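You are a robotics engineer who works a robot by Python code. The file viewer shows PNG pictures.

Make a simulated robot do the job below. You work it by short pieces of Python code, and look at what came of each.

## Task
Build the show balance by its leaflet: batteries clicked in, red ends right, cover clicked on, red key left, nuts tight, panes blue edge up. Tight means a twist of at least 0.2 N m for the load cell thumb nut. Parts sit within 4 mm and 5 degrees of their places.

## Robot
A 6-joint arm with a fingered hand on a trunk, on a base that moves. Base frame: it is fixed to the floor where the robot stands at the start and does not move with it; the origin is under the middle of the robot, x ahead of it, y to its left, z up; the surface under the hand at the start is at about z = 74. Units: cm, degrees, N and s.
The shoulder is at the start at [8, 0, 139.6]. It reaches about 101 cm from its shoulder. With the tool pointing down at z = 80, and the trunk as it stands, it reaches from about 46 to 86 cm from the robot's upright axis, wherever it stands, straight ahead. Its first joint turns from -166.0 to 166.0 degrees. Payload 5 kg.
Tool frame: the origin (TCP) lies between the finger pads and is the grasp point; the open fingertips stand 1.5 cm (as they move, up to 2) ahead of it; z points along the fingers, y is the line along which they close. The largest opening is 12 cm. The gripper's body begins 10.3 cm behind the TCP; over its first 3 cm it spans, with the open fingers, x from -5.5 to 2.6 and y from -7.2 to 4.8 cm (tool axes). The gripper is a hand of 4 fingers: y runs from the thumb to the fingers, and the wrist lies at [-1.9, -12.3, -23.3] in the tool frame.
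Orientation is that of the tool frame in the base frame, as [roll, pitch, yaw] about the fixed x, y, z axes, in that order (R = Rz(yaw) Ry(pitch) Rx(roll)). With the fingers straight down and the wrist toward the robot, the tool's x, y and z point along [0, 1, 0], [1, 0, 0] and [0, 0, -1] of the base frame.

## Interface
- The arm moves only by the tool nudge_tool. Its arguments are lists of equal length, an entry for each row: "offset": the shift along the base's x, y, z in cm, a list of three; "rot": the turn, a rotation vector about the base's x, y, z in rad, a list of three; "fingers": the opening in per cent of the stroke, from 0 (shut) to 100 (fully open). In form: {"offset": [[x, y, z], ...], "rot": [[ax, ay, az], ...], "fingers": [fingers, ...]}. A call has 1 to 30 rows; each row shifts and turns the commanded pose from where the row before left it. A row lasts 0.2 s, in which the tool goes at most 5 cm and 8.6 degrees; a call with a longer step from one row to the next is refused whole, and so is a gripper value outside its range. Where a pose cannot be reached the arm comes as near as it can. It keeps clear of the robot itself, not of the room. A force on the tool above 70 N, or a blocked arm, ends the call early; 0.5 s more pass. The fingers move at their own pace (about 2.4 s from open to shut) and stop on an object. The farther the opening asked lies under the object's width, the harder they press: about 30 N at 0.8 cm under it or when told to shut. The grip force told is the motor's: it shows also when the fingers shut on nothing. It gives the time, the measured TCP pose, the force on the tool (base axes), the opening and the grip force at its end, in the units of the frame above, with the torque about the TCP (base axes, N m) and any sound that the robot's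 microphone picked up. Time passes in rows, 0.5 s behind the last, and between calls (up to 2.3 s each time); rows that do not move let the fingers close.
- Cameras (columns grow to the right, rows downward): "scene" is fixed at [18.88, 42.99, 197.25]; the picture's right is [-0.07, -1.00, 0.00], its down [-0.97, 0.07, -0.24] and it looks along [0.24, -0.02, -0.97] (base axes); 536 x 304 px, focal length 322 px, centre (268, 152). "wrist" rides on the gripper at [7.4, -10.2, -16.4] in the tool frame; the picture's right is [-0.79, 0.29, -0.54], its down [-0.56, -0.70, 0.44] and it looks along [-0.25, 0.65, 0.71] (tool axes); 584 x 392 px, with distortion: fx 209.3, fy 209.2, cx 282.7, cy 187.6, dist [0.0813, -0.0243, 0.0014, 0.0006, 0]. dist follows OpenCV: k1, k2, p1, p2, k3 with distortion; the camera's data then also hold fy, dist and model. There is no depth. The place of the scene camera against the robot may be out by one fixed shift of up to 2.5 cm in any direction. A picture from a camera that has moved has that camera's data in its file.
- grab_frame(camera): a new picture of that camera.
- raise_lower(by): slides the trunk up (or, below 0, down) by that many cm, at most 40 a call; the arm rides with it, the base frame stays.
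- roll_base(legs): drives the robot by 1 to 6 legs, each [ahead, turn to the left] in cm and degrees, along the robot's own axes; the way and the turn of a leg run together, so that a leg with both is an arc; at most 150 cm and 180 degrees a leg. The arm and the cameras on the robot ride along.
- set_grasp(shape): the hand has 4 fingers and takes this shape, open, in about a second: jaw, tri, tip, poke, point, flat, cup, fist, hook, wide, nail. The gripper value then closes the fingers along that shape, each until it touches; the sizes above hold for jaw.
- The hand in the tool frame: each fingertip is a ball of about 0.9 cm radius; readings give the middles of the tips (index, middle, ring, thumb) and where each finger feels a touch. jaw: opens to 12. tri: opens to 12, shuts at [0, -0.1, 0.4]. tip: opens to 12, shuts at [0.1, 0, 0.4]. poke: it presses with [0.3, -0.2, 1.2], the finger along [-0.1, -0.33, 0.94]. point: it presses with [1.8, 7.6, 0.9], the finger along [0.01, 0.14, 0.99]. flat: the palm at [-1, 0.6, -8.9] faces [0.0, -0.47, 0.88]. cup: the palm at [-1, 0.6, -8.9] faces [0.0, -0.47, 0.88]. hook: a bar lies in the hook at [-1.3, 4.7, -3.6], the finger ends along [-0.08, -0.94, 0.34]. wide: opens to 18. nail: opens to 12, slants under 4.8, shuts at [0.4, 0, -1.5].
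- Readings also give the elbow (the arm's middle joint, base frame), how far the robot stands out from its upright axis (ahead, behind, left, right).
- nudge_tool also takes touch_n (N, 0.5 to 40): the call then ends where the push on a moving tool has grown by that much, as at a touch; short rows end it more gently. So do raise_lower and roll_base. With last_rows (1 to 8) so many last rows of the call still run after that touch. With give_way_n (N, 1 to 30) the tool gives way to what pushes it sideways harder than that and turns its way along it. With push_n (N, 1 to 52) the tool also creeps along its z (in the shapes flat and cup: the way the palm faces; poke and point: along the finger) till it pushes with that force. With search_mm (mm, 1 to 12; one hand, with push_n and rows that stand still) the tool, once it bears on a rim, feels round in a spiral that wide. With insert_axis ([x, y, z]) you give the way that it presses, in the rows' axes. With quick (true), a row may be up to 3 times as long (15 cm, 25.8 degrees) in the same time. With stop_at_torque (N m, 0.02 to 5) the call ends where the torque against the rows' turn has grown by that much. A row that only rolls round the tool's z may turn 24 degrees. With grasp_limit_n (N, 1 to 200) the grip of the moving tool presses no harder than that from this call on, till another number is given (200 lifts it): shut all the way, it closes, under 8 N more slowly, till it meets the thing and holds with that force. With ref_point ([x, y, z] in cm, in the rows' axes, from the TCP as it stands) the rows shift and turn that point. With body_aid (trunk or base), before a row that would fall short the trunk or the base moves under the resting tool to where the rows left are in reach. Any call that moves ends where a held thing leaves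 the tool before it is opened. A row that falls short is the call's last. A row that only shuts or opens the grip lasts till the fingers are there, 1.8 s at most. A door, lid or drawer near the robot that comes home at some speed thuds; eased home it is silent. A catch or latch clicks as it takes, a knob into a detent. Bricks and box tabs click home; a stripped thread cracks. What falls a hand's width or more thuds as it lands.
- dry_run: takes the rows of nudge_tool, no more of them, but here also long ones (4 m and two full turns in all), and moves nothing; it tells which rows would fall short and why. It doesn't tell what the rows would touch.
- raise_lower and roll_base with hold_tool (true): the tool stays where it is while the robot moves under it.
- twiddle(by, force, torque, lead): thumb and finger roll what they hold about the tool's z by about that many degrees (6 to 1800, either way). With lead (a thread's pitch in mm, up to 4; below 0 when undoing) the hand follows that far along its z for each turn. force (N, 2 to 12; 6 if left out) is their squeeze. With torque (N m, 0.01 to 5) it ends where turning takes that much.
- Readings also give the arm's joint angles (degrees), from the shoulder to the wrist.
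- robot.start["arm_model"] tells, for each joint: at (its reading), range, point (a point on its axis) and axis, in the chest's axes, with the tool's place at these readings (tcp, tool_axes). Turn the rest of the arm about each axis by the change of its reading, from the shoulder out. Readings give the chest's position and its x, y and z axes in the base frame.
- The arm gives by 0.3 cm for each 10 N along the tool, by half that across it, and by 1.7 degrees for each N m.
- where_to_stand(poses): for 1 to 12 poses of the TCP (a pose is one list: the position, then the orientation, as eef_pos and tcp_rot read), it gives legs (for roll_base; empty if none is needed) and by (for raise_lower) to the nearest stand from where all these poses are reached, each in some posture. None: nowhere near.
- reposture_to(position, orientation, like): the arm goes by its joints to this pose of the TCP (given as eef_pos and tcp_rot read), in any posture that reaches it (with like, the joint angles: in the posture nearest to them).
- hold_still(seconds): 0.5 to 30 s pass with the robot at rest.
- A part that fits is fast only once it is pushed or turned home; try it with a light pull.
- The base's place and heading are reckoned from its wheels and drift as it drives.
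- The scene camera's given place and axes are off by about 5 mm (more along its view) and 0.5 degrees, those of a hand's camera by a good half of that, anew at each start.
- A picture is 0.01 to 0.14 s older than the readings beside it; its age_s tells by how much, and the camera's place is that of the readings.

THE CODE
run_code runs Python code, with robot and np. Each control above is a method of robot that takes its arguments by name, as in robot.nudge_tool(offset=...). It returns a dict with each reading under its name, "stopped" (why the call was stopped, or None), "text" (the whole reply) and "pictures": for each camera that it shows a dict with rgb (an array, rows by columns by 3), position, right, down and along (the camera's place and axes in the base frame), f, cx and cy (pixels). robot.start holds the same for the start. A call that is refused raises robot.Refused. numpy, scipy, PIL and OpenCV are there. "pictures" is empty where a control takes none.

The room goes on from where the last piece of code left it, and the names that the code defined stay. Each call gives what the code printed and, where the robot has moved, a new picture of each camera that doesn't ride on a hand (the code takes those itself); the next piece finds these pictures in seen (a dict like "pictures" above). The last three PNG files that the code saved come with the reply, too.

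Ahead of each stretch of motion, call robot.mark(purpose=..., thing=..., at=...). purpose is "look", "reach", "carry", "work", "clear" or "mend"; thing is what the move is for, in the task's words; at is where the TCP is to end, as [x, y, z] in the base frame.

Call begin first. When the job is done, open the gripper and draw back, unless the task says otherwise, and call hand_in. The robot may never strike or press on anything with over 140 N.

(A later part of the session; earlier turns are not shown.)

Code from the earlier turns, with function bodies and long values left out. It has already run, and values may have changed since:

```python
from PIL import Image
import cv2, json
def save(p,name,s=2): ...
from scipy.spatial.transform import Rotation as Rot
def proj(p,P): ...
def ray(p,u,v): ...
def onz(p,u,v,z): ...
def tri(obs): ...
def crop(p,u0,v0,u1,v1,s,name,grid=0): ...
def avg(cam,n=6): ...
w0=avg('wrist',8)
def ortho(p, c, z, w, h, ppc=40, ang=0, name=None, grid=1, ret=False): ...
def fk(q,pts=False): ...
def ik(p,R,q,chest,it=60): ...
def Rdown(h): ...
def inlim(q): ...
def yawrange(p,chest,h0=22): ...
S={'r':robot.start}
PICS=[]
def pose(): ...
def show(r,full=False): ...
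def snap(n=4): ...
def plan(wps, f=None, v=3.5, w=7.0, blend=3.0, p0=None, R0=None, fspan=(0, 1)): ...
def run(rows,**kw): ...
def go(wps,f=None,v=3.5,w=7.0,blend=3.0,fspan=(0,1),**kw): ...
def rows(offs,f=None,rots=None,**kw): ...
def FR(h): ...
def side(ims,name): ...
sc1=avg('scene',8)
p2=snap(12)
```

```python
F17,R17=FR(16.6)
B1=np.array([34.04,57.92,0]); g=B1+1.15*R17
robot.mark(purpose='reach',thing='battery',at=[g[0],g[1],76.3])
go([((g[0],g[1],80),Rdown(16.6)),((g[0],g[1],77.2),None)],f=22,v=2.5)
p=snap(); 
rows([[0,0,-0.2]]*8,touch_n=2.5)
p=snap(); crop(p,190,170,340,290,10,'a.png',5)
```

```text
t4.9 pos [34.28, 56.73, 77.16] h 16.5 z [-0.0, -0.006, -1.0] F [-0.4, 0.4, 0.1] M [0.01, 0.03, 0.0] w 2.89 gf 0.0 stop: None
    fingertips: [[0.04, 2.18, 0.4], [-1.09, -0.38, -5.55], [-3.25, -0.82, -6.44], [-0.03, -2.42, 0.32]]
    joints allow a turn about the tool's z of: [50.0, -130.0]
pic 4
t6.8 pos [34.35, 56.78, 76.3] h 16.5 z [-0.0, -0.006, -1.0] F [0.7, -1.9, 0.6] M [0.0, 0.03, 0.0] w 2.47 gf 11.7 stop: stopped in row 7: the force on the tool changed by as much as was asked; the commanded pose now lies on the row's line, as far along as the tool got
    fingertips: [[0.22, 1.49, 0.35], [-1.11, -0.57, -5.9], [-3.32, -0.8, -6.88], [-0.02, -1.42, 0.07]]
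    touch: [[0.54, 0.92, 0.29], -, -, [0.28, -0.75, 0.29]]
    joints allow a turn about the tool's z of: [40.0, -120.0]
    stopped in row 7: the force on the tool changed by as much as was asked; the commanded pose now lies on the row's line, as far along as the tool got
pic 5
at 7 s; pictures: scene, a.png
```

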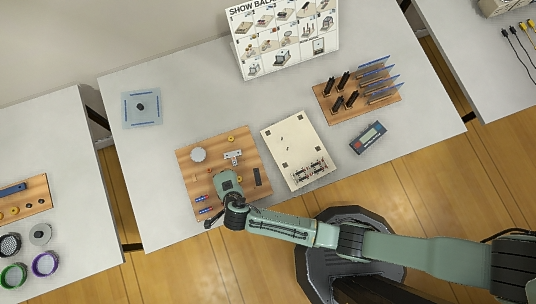

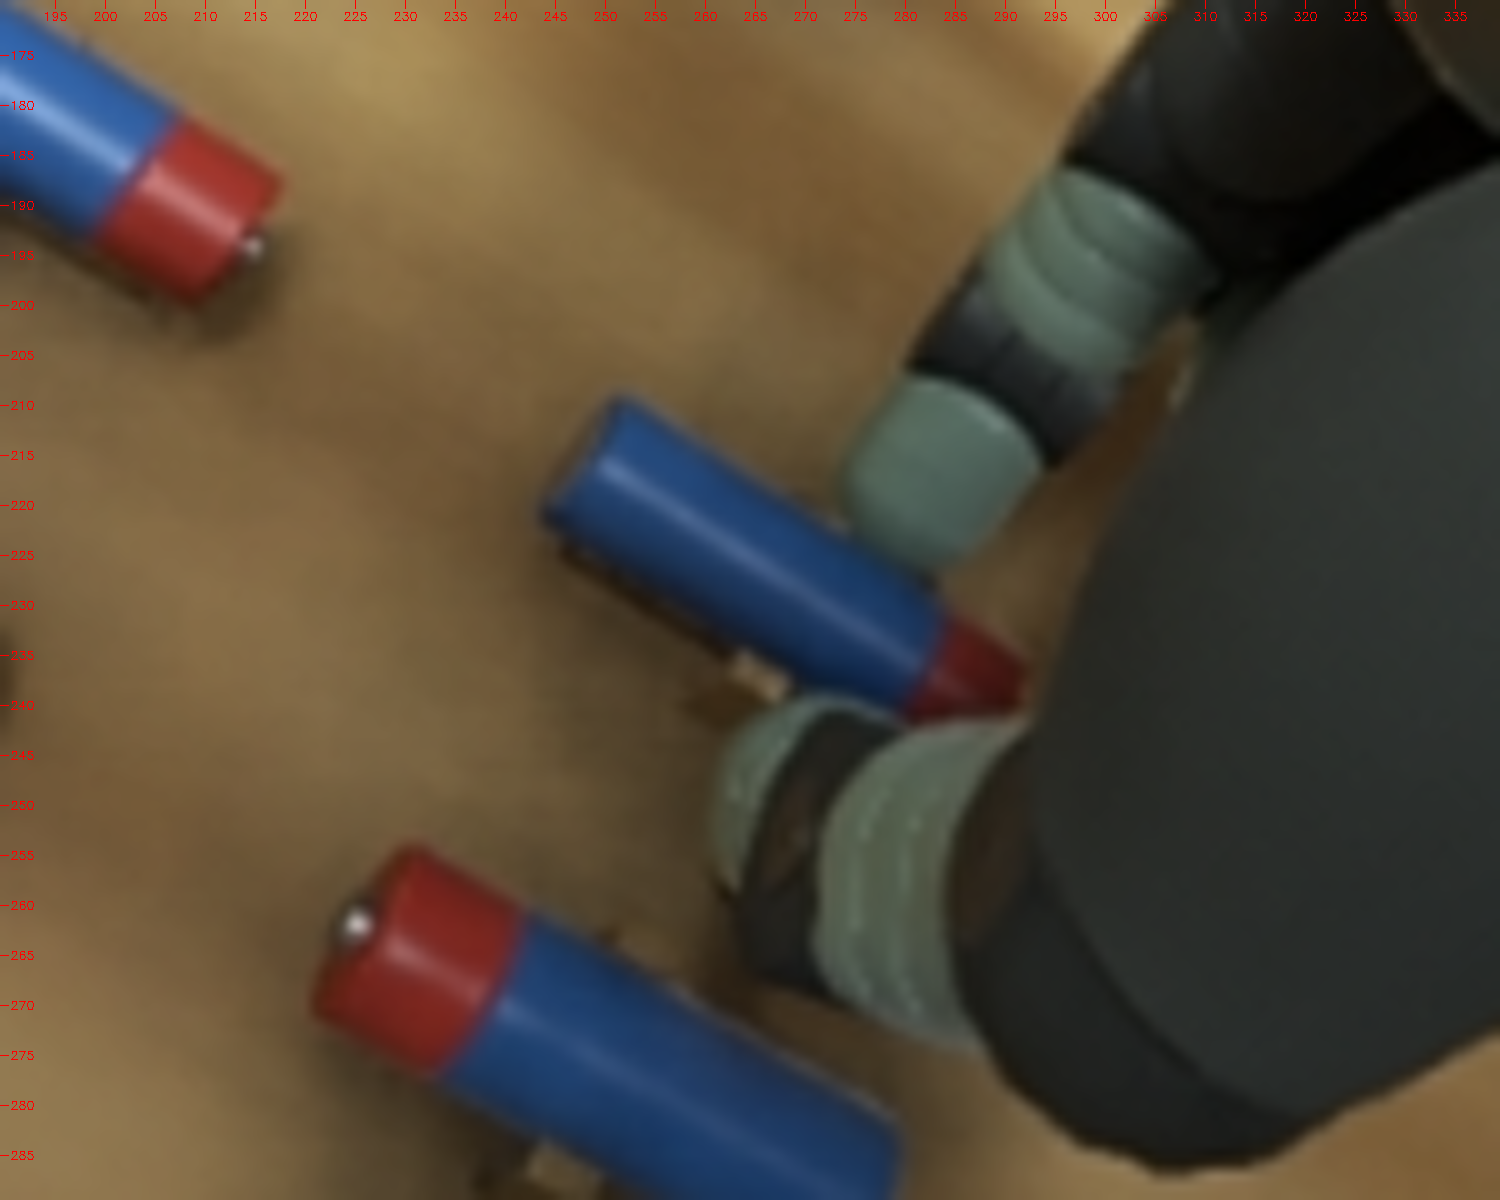

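```python
side([ortho(q,(34.04,57.92),75.65,8,6,110,16.6,grid=.5) for q in (PICS[4],PICS[5])],'a.png')
for q in (PICS[4],PICS[5]):
    C=np.c_[q['right'],q['down'],q['along']]
    print(q['tR'].T@(q['position']-q['tp']))
    for t in (q['tips'][0],q['tips'][3]):
        X=q['tp']+q['tR']@np.array(t); print(proj(q,X), (X-B1)@R17,(X-B1)@F17,X[2])
crop(PICS[4],190,170,340,290,10,'b.png',5)
```

```text
[  7.206 -10.28  -16.43 ]
[284.032 213.713] 1.1748875735980728 2.0693896117461876 76.75599189009192
[270.581 254.151] 1.2363973401224322 -2.530578116675686 76.84438558952495
[  7.273 -10.155 -16.381]
[281.398 219.262] 0.9655001467777173 1.4611606012002476 75.94625291512588
[275.872 245.144] 1.1989257881679298 -1.4487581111267334 76.23258411774066
at 7 s; pictures: a.png, b.png
```

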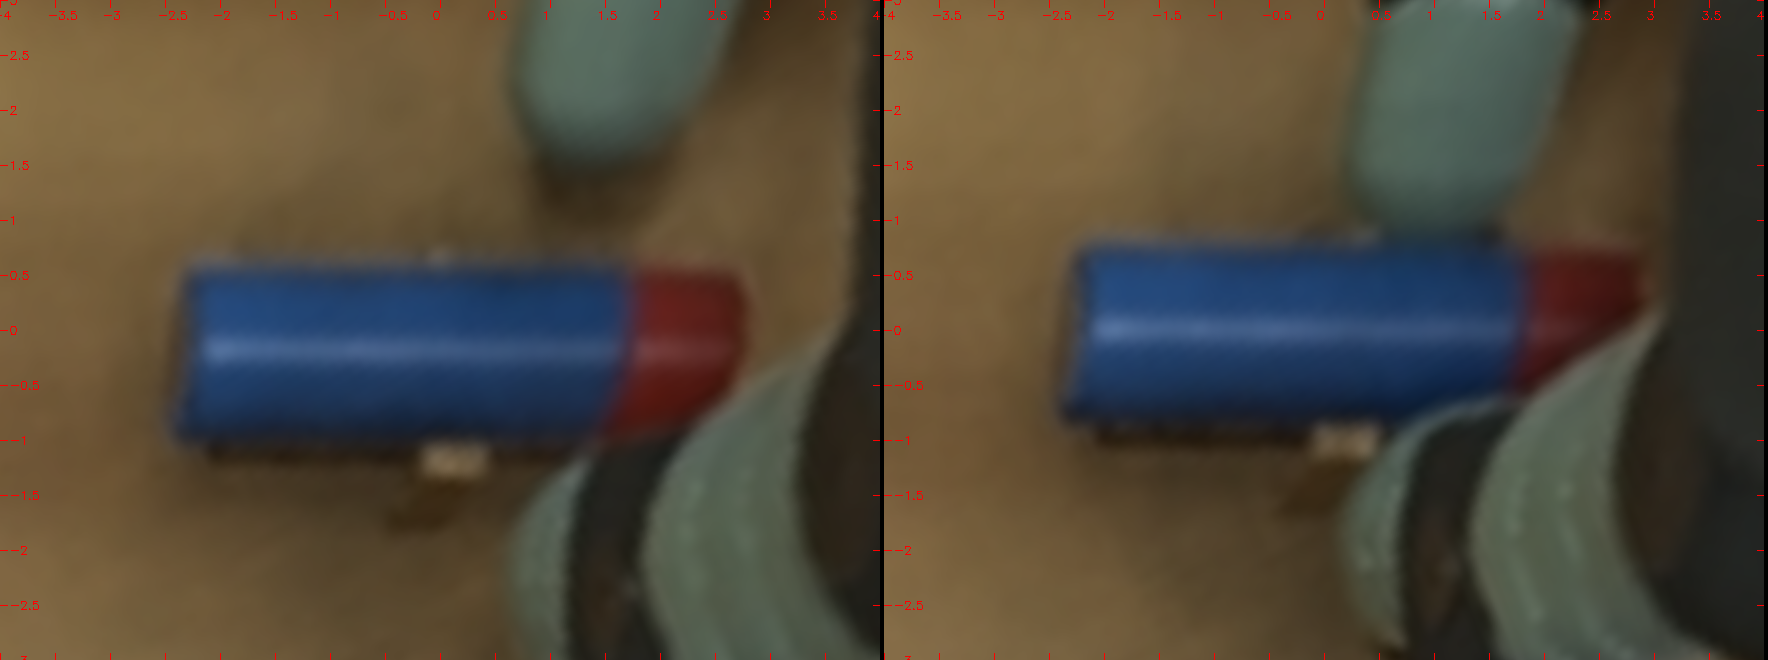

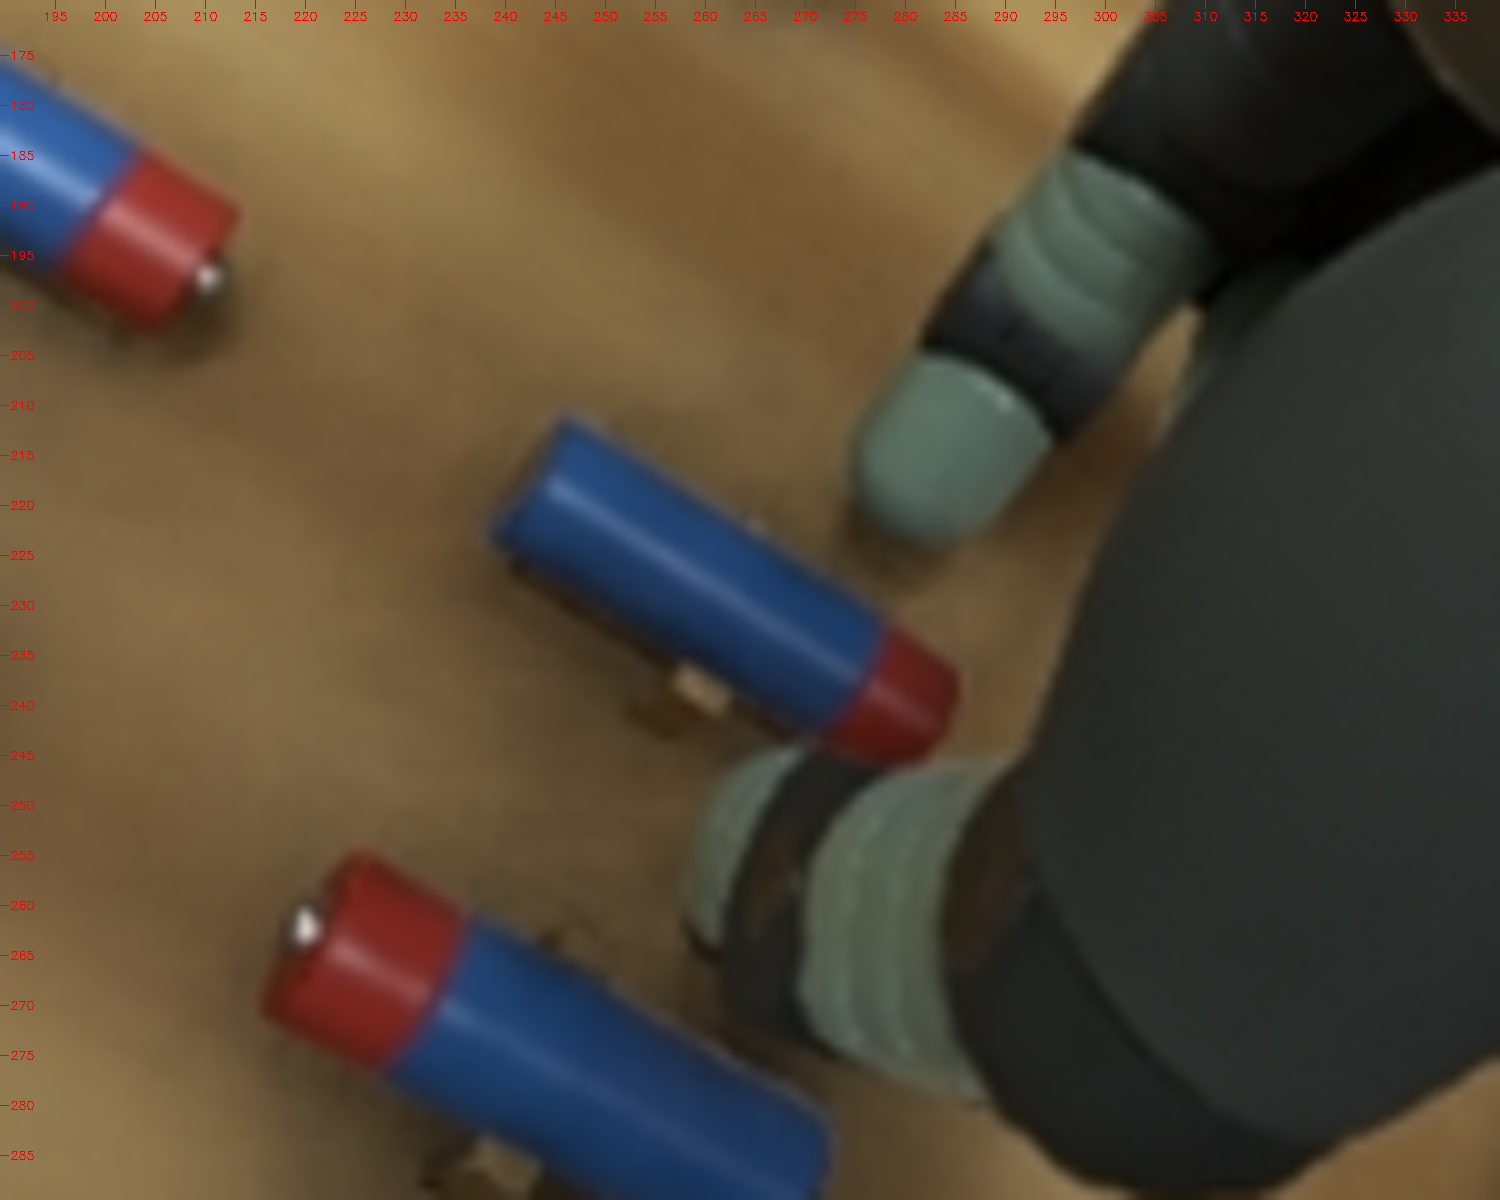

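```python
F22,R22=FR(22.7)
robot.mark(purpose='carry',thing='battery',at=[41,21,79])
rows([[0,0,0]]*2+[[0,0,.3],[0,0,.6],[0,0,.9],[0,0,1.0]],f=0,grasp_limit_n=12)
p=snap(); crop(p,190,170,340,290,10,'a.png',5)
```

```text
t8.5 pos [34.25, 56.77, 79.29] h 16.5 z [-0.001, -0.004, -1.0] F [-0.3, -0.3, -0.4] M [-0.01, 0.02, 0.01] w 1.6 gf 5.4 stop: None
    fingertips: [[0.2, 1.62, 0.37], [-1.11, -0.34, -6.8], [-3.25, -0.53, -7.68], [0.11, -1.39, 0.26]]
    touch: [[0.12, 0.79, 0.35], -, -, [0.13, -0.57, 0.41]]
    joints allow a turn about the tool's z of: [50.0, -130.0]
pic 6
at 8 s; pictures: scene, a.png
```

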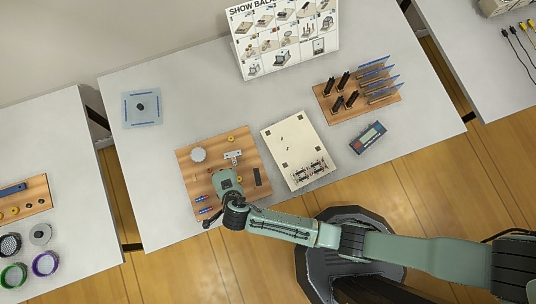

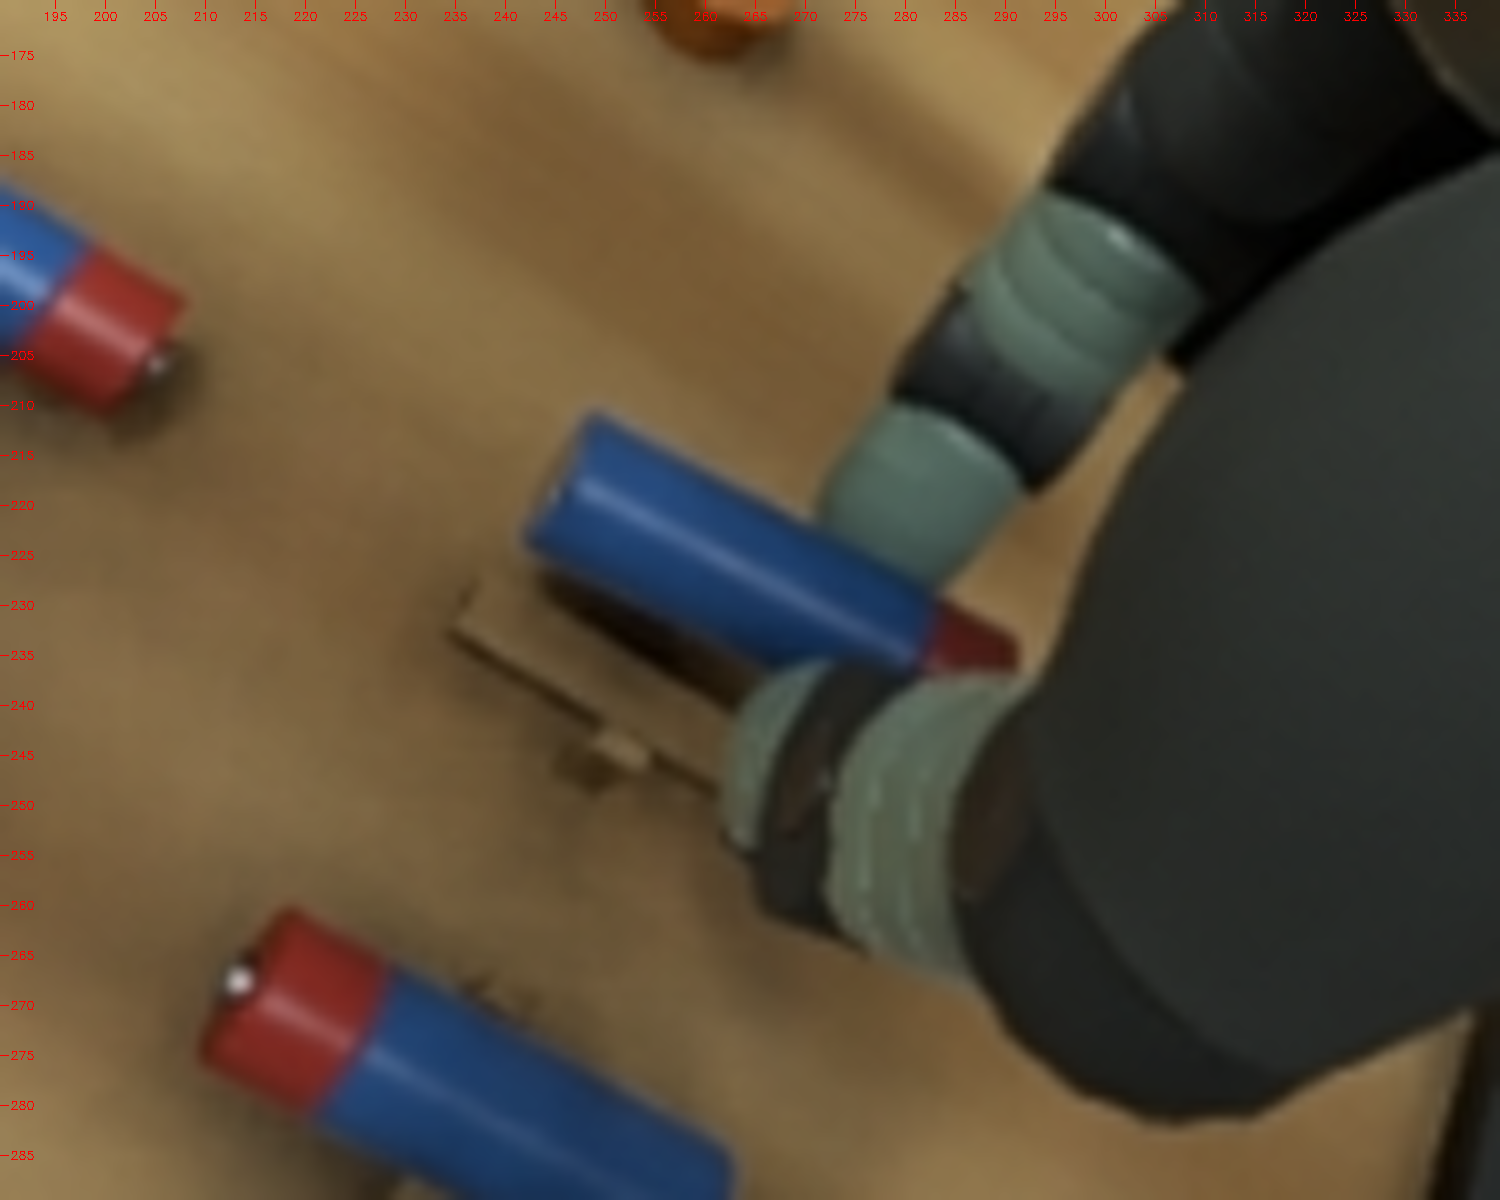

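```python
robot.mark(purpose='carry',thing='battery',at=[41.5,21.8,79.2])
go([((35,54,85),None),((41.0,25,85),Rdown(22.7)),((41.54,21.78,82.5),None)])
p=snap(8); save(p,'a.png',3); crop(p,160,170,340,320,9,'b.png',5)
ortho(p,(40,25),77.1,22,14,70,22.7,'c.png',1)
```

```text
t11.4 pos [40.86, 26.01, 84.52] h 22.6 z [-0.003, 0.006, -1.0] F [-0.1, 0.7, -0.6] M [0.0, 0.04, -0.02] w 0.0 gf 2.2 stop: stopped in row 13: the held thing left the tool; the commanded pose is now the measured one
    fingertips: [[0.19, 1.06, 0.62], [-1.28, -0.43, -5.55], [-3.34, -0.94, -6.61], [0.02, -0.92, 0.42]]
    joints allow a turn about the tool's z of: [70.0, -100.0]
    stopped in row 13: the held thing left the tool; the commanded pose is now the measured one
pic 7
at 11 s; pictures: scene, a.png, b.png, c.png
```

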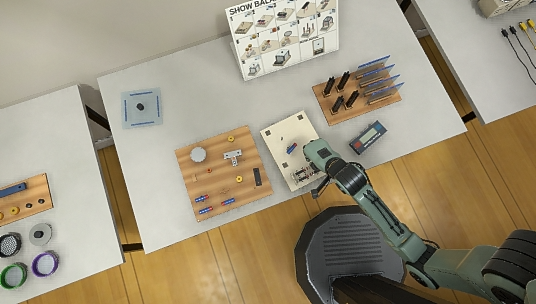

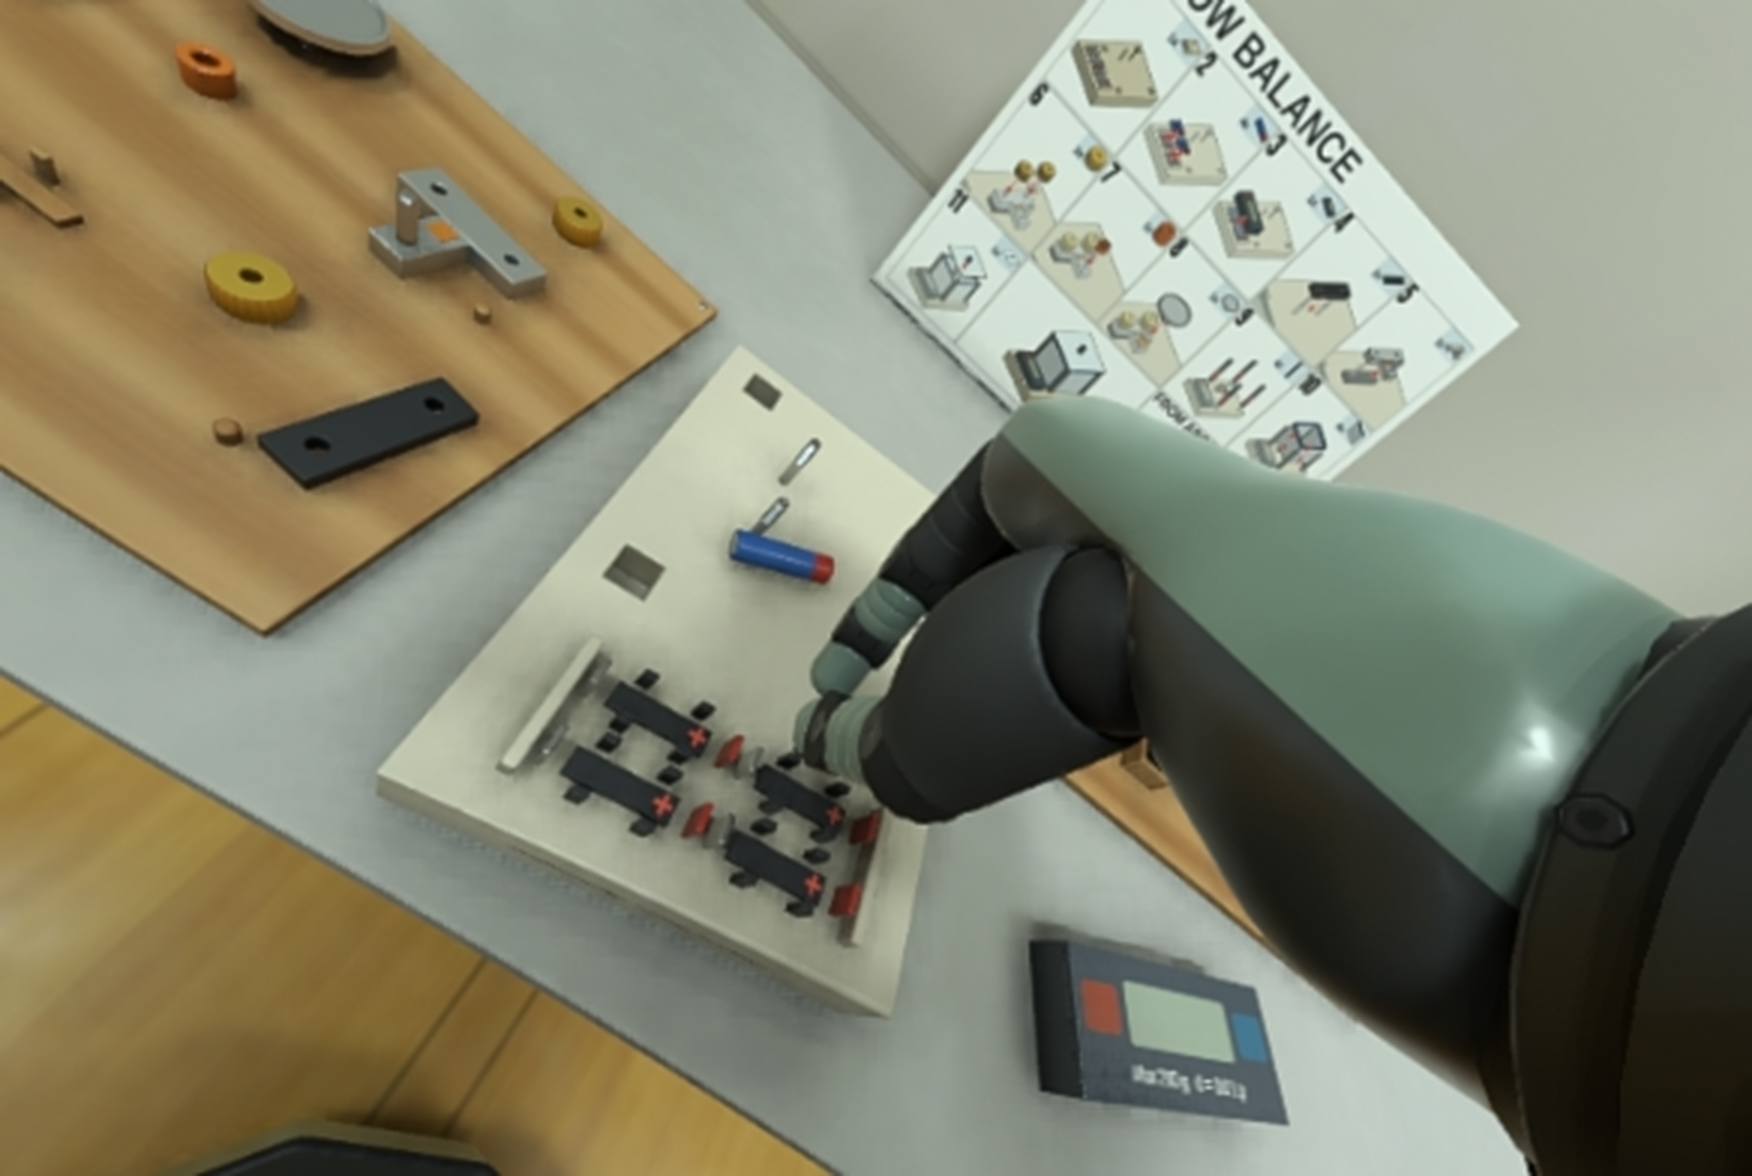

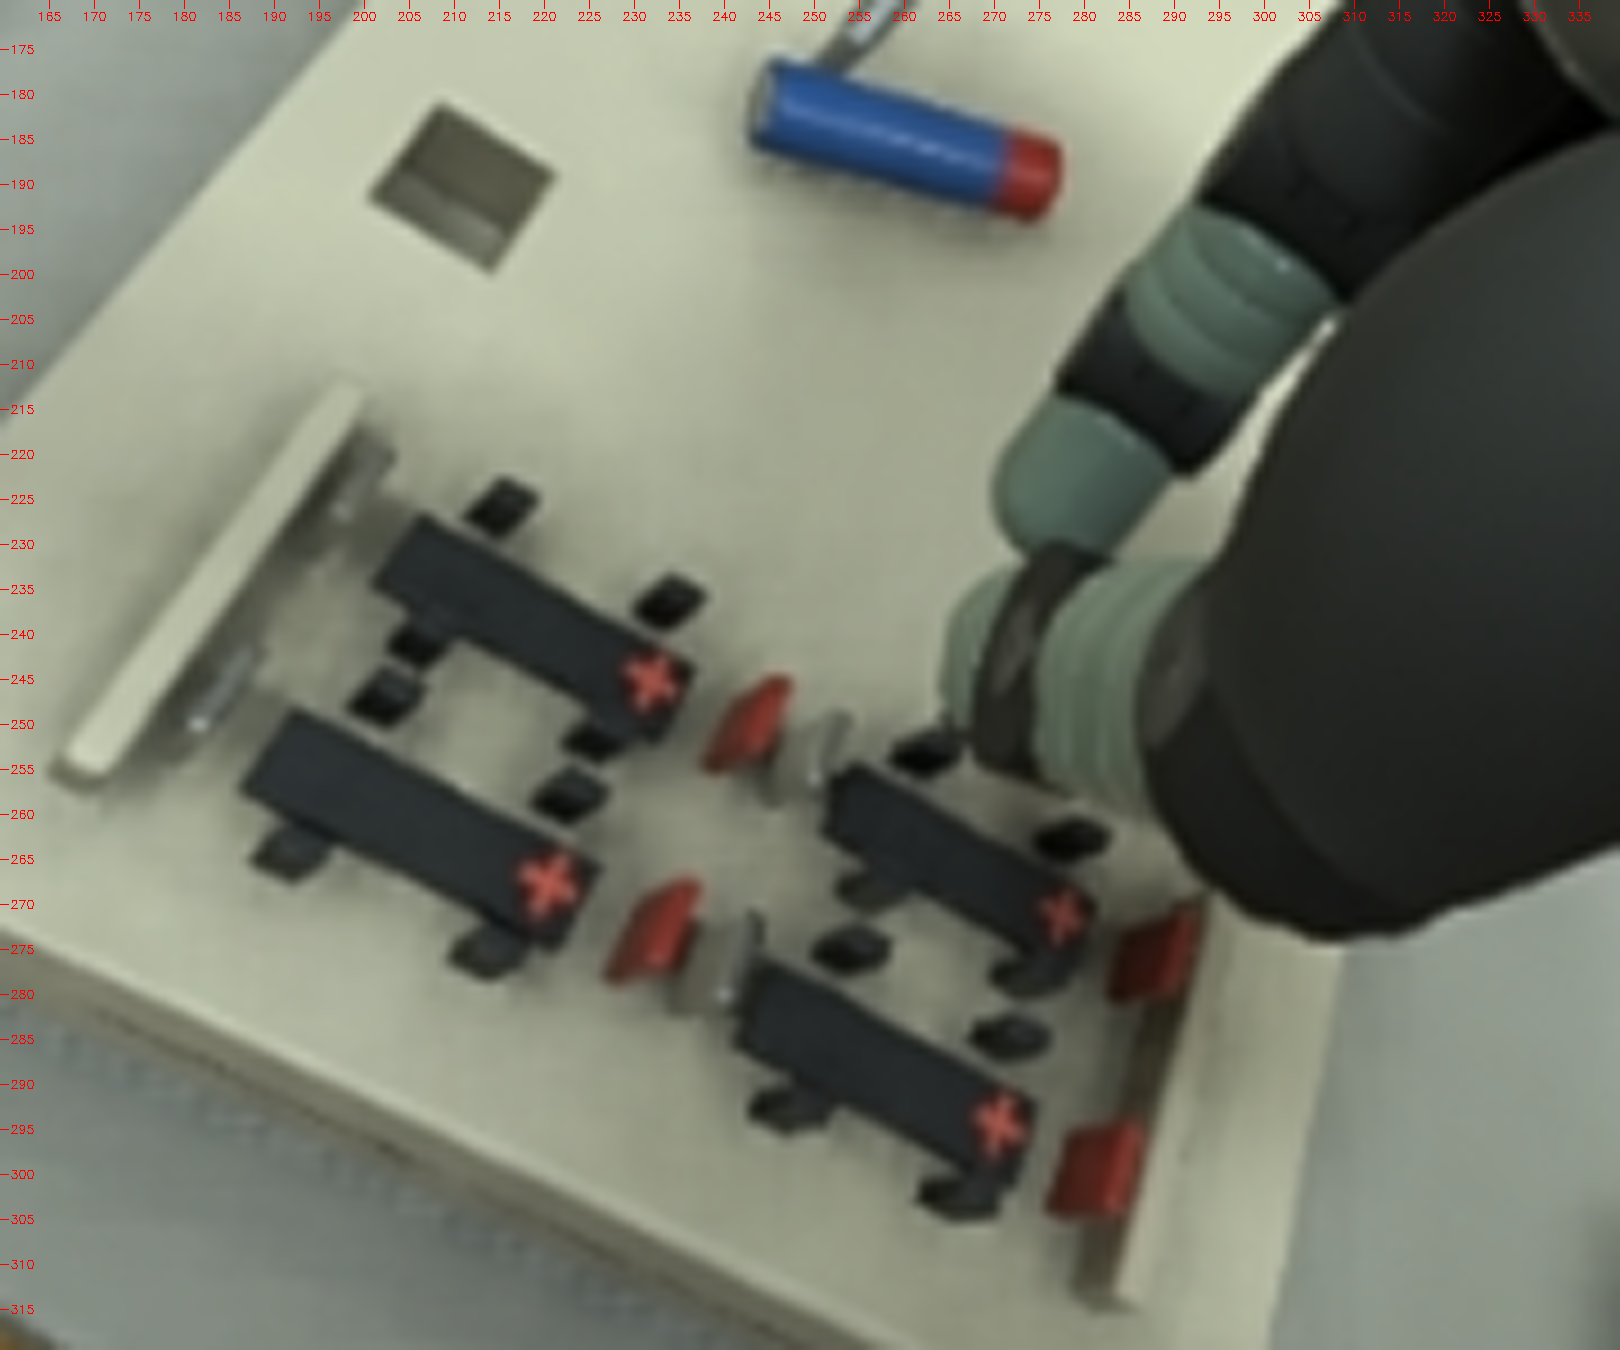

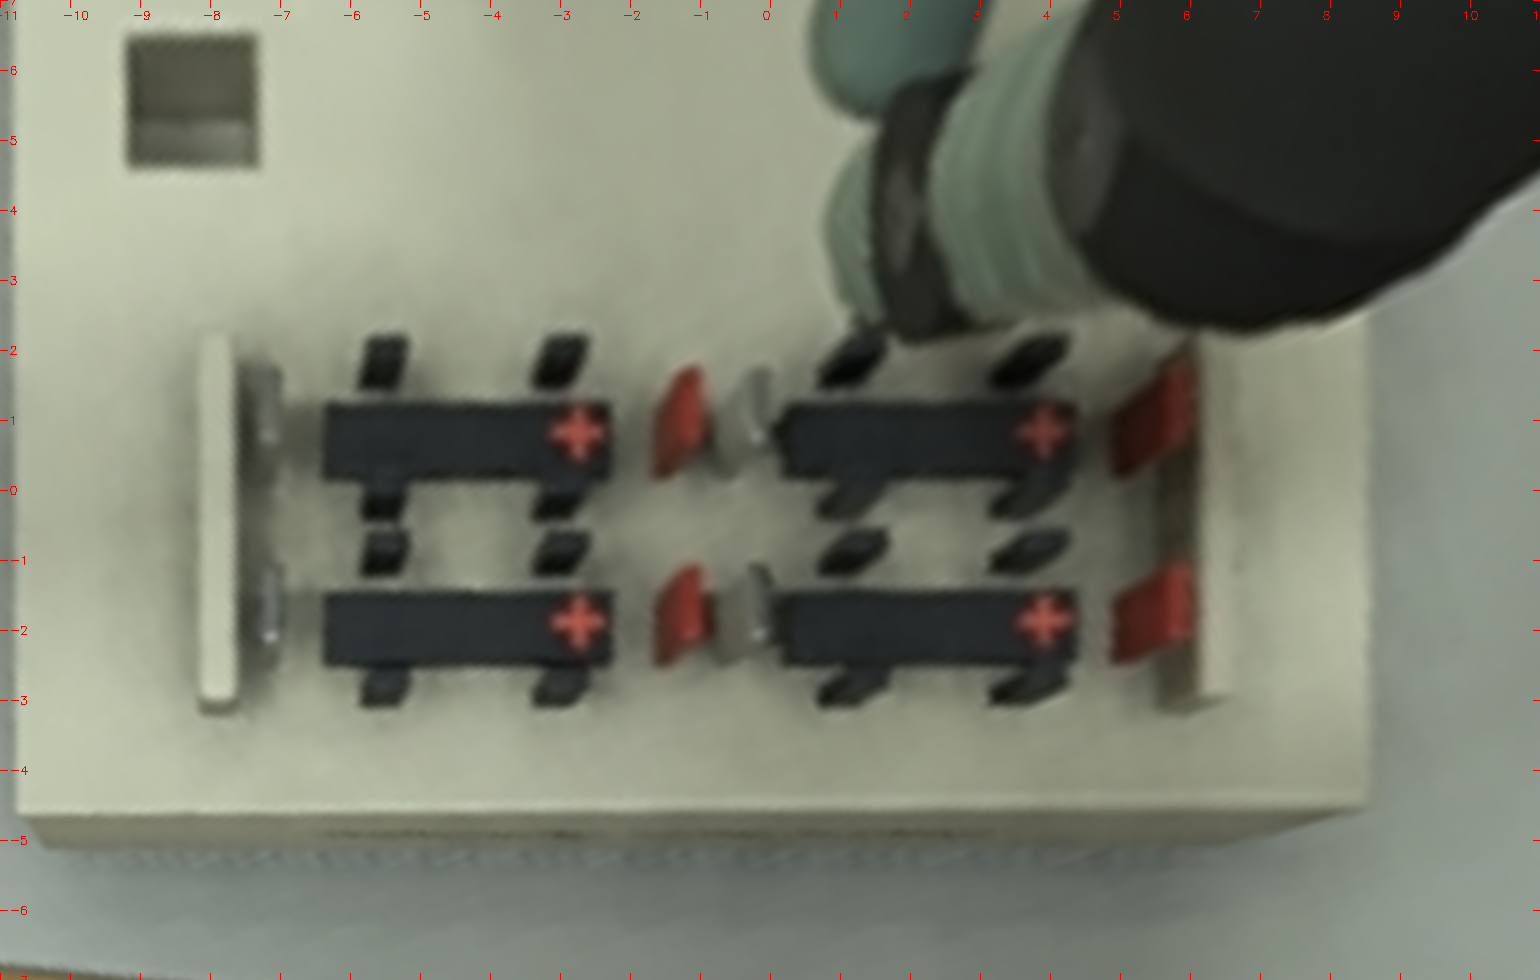

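```python
p=snap(8)
print(p['position'],PICS[7]['position'])
side([ortho(q,(48,31),77.82,12,12,70,22.7,grid=1) for q in (PICS[7],p)],'a.png')
ortho(seen['scene'],(50,31),77.8,24,30,35,22.7,'b.png',1)
crop(p,285,0,510,165,7,'c.png',10)
```

```text
pic 8
[ 28.78  28.87 100.93] [ 28.78  28.87 100.93]
at 11 s; pictures: a.png, b.png, c.png
```

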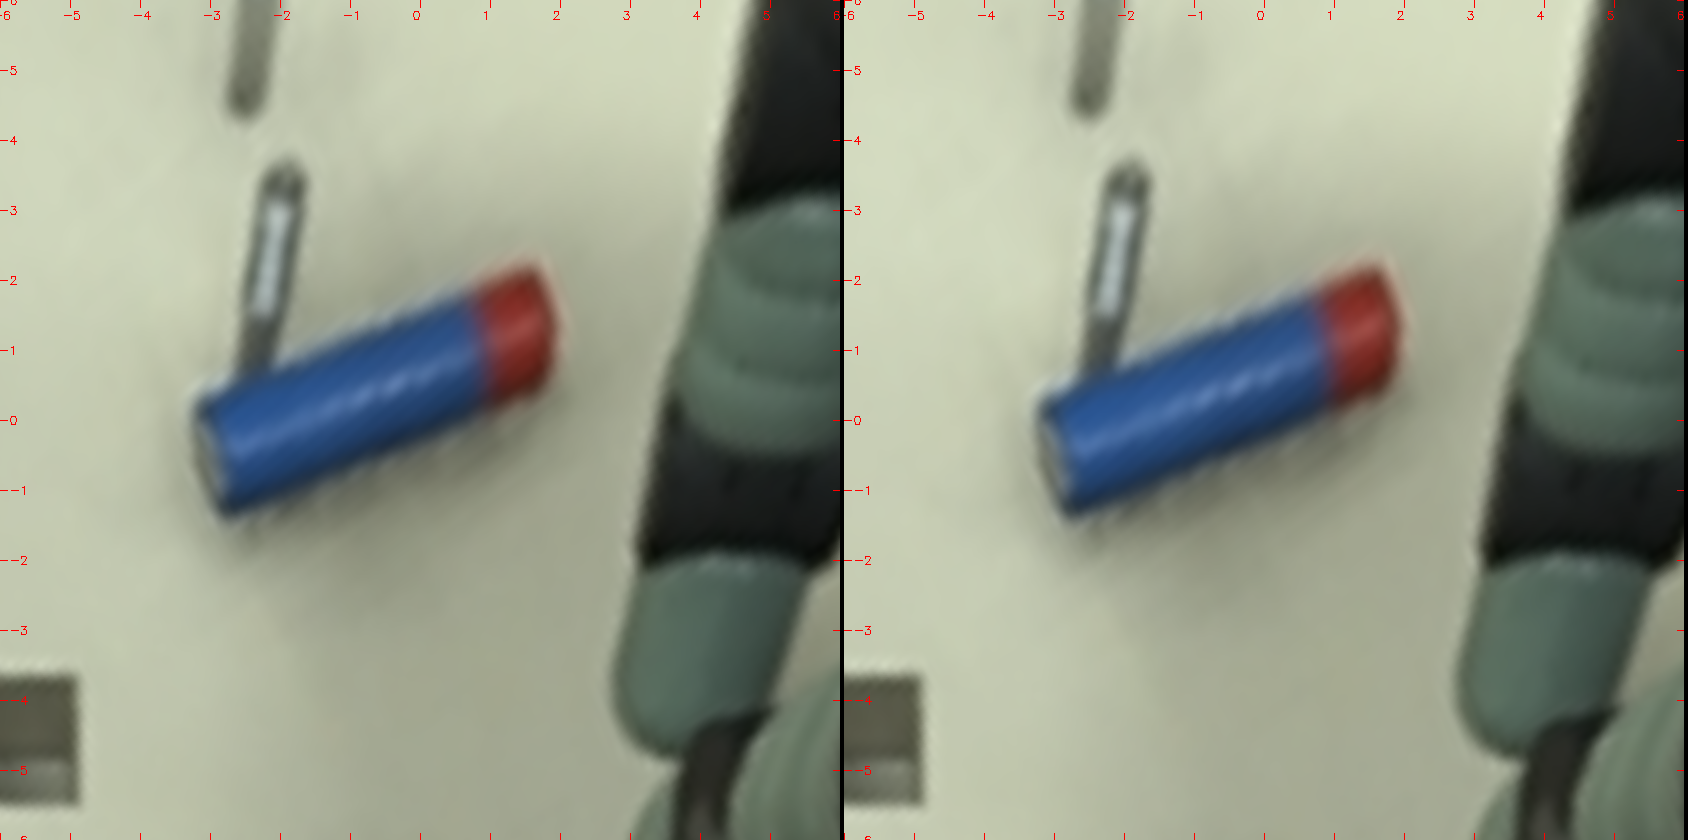

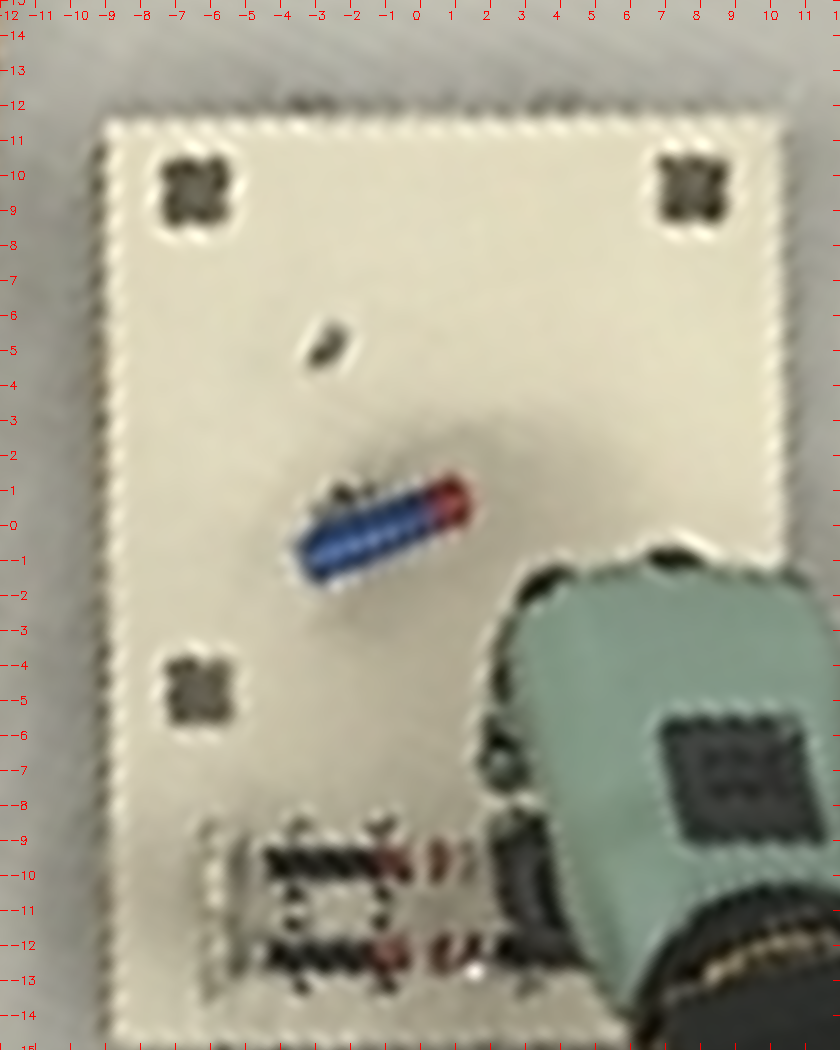

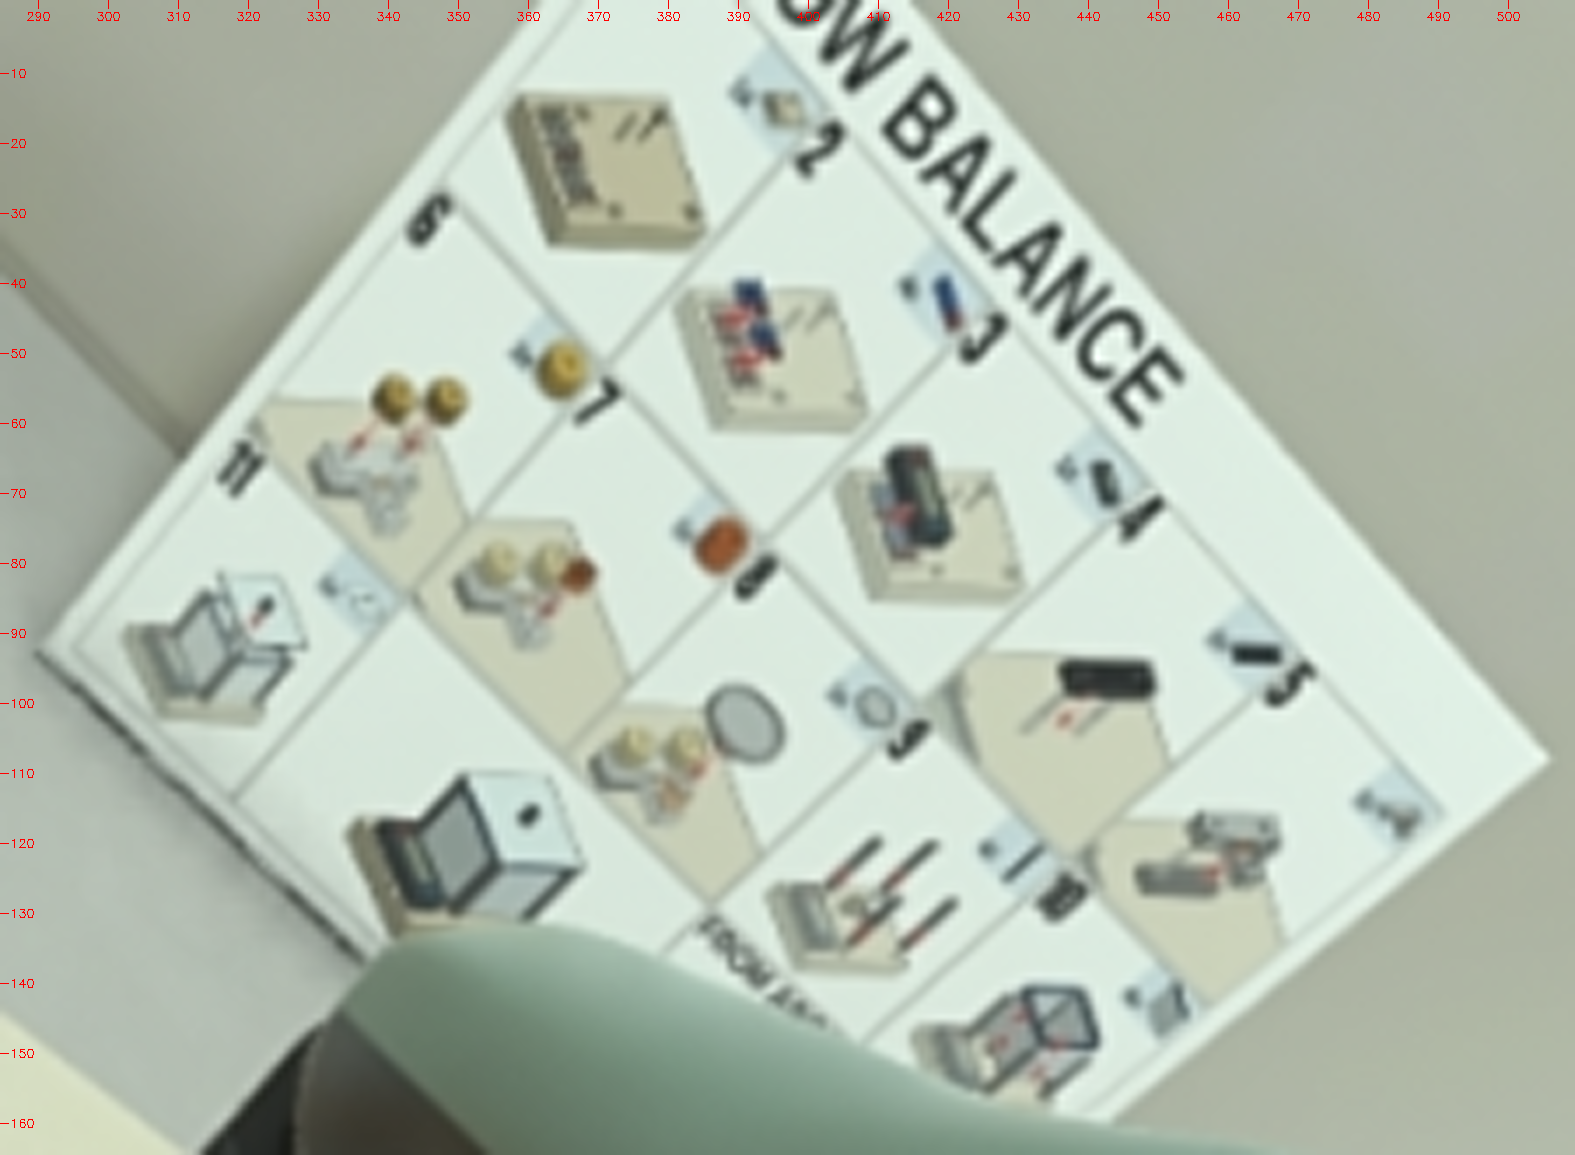

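```python
from scipy.optimize import least_squares
from scipy.ndimage import map_coordinates, gaussian_filter1d
def camfix(p,mount,dp):
    # mount: 6 (tool-frame shift cm, rotvec deg); dp: 6 (world shift cm, rotvec deg about the TCP)
    q=dict(p); C=np.c_[p['right'],p['down'],p['along']]
    U,_,Vt=np.linalg.svd(C); C=U@Vt
    tR=p['tR']; pos=np.array(p['position'])+tR@mount[:3]
    C=Rot.from_rotvec(tR@np.radians(mount[3:])).as_matrix()@C
    D=Rot.from_rotvec(np.radians(dp[3:])).as_matrix()
    pos=p['tp']+D@(pos-p['tp'])+dp[:3]; C=D@C
    q['position']=pos;q['right'],q['down'],q['along']=C.T
    return q
def basepts(b):
    x,y,z,h,s,a,l,r,f,k=b; F,R=FR(h); O=np.array([x,y,z]); segs=[]
    def rect(r0,r1,f0,f1):
        c=[O+r0*R+f0*F,O+r1*R+f0*F,O+r1*R+f1*F,O+r0*R+f1*F]
        return [(c[i],c[(i+1)%4]) for i in range(4)]
    P=[];T=[]
    for A,B in rect(l,r,f,k):
        for t in np.linspace(.04,.96,14): P.append(A+(B-A)*t);T.append((B-A)/np.linalg.norm(B-A))
    for i in (-1,1):
        for j in (-1,1):
            for A,B in rect(i*s-a,i*s+a,j*s-a,j*s+a):
                for t in (.25,.5,.75): P.append(A+(B-A)*t);T.append(-(B-A)/np.linalg.norm(B-A))
    return np.array(P),np.array(T)   # bright top lies left of T
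def findedges(q,P,T,rng=3.,thr=6,test=None):
    u=proj(q,P); u2=proj(q,P+0.05*T); t=u2-u; t/=np.linalg.norm(t,axis=1)[:,None]; n=np.c_[t[:,1],-t[:,0]]
    im=q['rgb'].astype(float); out=[]
    s=np.arange(-rng-2.5,rng+2.51,.1); front=(P-q['position'])@q['along']
    for i in range(len(P)):
        if front[i]<3 or not(7<u[i,0]<577 and 7<u[i,1]<385): continue
        if np.hypot(*(u[i]-[q['cx'],q['cy']]))>330 or front[i]/np.linalg.norm(P[i]-q['position'])<.5: continue
        pr=0
        for d in (-.7,0,.7):
            xy=u[i]+s[:,None]*n[i]+d*t[i]
            pr=pr+np.stack([map_coordinates(im[...,c],[xy[:,1],xy[:,0]],order=1) for c in range(3)],1)/3
        g=gaussian_filter1d(pr,5,axis=0,order=1)*10; m=np.linalg.norm(g,axis=1)/np.sqrt(3); m[np.abs(s)>rng]=0
        j=np.argmax(m)
        if m[j]<thr or abs(s[j])>rng-.15: continue
        if test and not test(pr[j+20],pr[j-20]): continue
        out.append((i,u[i]+s[j]*n[i],n[i]))
    return out
def cream(a,b): return a[1]>125 and a[1]-a[2]>12 and abs(a[0]-a[1])<22 and b.mean()>45
def overlay(q,P,name,box=None,s=5,P2=None):
    u=proj(q,P)
    if box is None: box=(max(0,int(u[:,0].min())-12),max(0,int(u[:,1].min())-12),min(584,int(u[:,0].max())+12),min(392,int(u[:,1].max())+12))
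    im=np.ascontiguousarray(cv2.resize(q['rgb'][box[1]:box[3],box[0]:box[2]],None,fx=s,fy=s,interpolation=cv2.INTER_CUBIC))
    for x,y in u: cv2.circle(im,(int(round((x-box[0]+.5)*s)),int(round((y-box[1]+.5)*s))),1,(255,0,255),-1)
    if P2 is not None:
        for x,y in proj(q,P2): cv2.circle(im,(int(round((x-box[0]+.5)*s)),int(round((y-box[1]+.5)*s))),1,(0,255,0),-1)
    if name: Image.fromarray(im).save(name)
    return im
for nm,o in dict(FLa=[(0,233.6,290.5),(3,383.2,324.4),(7,208.4,180.6)],).items(): pass
# hole FL corners (back-left, back-right, front-right, front-left)
print(tri([(PICS[0],233.7,290.3),(PICS[3],383.2,324.4),(PICS[7],208.4,180.6)]))
print(tri([(PICS[0],244.3,290.3),(PICS[3],391.3,328.3),(PICS[7],221.4,189.1)]))
print(tri([(PICS[0],233.2,303.6),(PICS[3],384.8,340.3),(PICS[7],200.4,191.2)]))
print(tri([(PICS[0],215.3,385.6),(PICS[7],125.3,258)]))
print(tri([(PICS[0],232.6,205),(PICS[7],246.3,114.5)]))
print(tri([(PICS[0],322.6,363),(PICS[7],297,338.5)]))
```

```text
(array([42.017, 35.831, 77.686]), [array([0.13 , 0.068]), array([ 0.238, -0.669]), array([-0.661,  0.484])])
(array([42.749, 34.11 , 77.61 ]), [array([-0.053,  0.068]), array([ 0.341, -0.62 ]), array([-0.494,  0.56 ])])
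(array([40.328, 35.076, 77.696]), [array([-0.175,  0.044]), array([ 0.485, -0.791]), array([-0.624,  0.79 ])])
(array([31.452, 32.961, 77.694]), [array([ 0.243, -0.345]), array([-0.589,  0.197])])
(array([55.351, 43.133, 77.661]), [array([ 0.284, -0.13 ]), array([-0.36 ,  0.017])])
(array([38.728, 15.946, 78.065]), [array([ 0.389, -0.186]), array([-0.656,  0.044])])
at 11 s; pictures: none, as the robot has not moved
```

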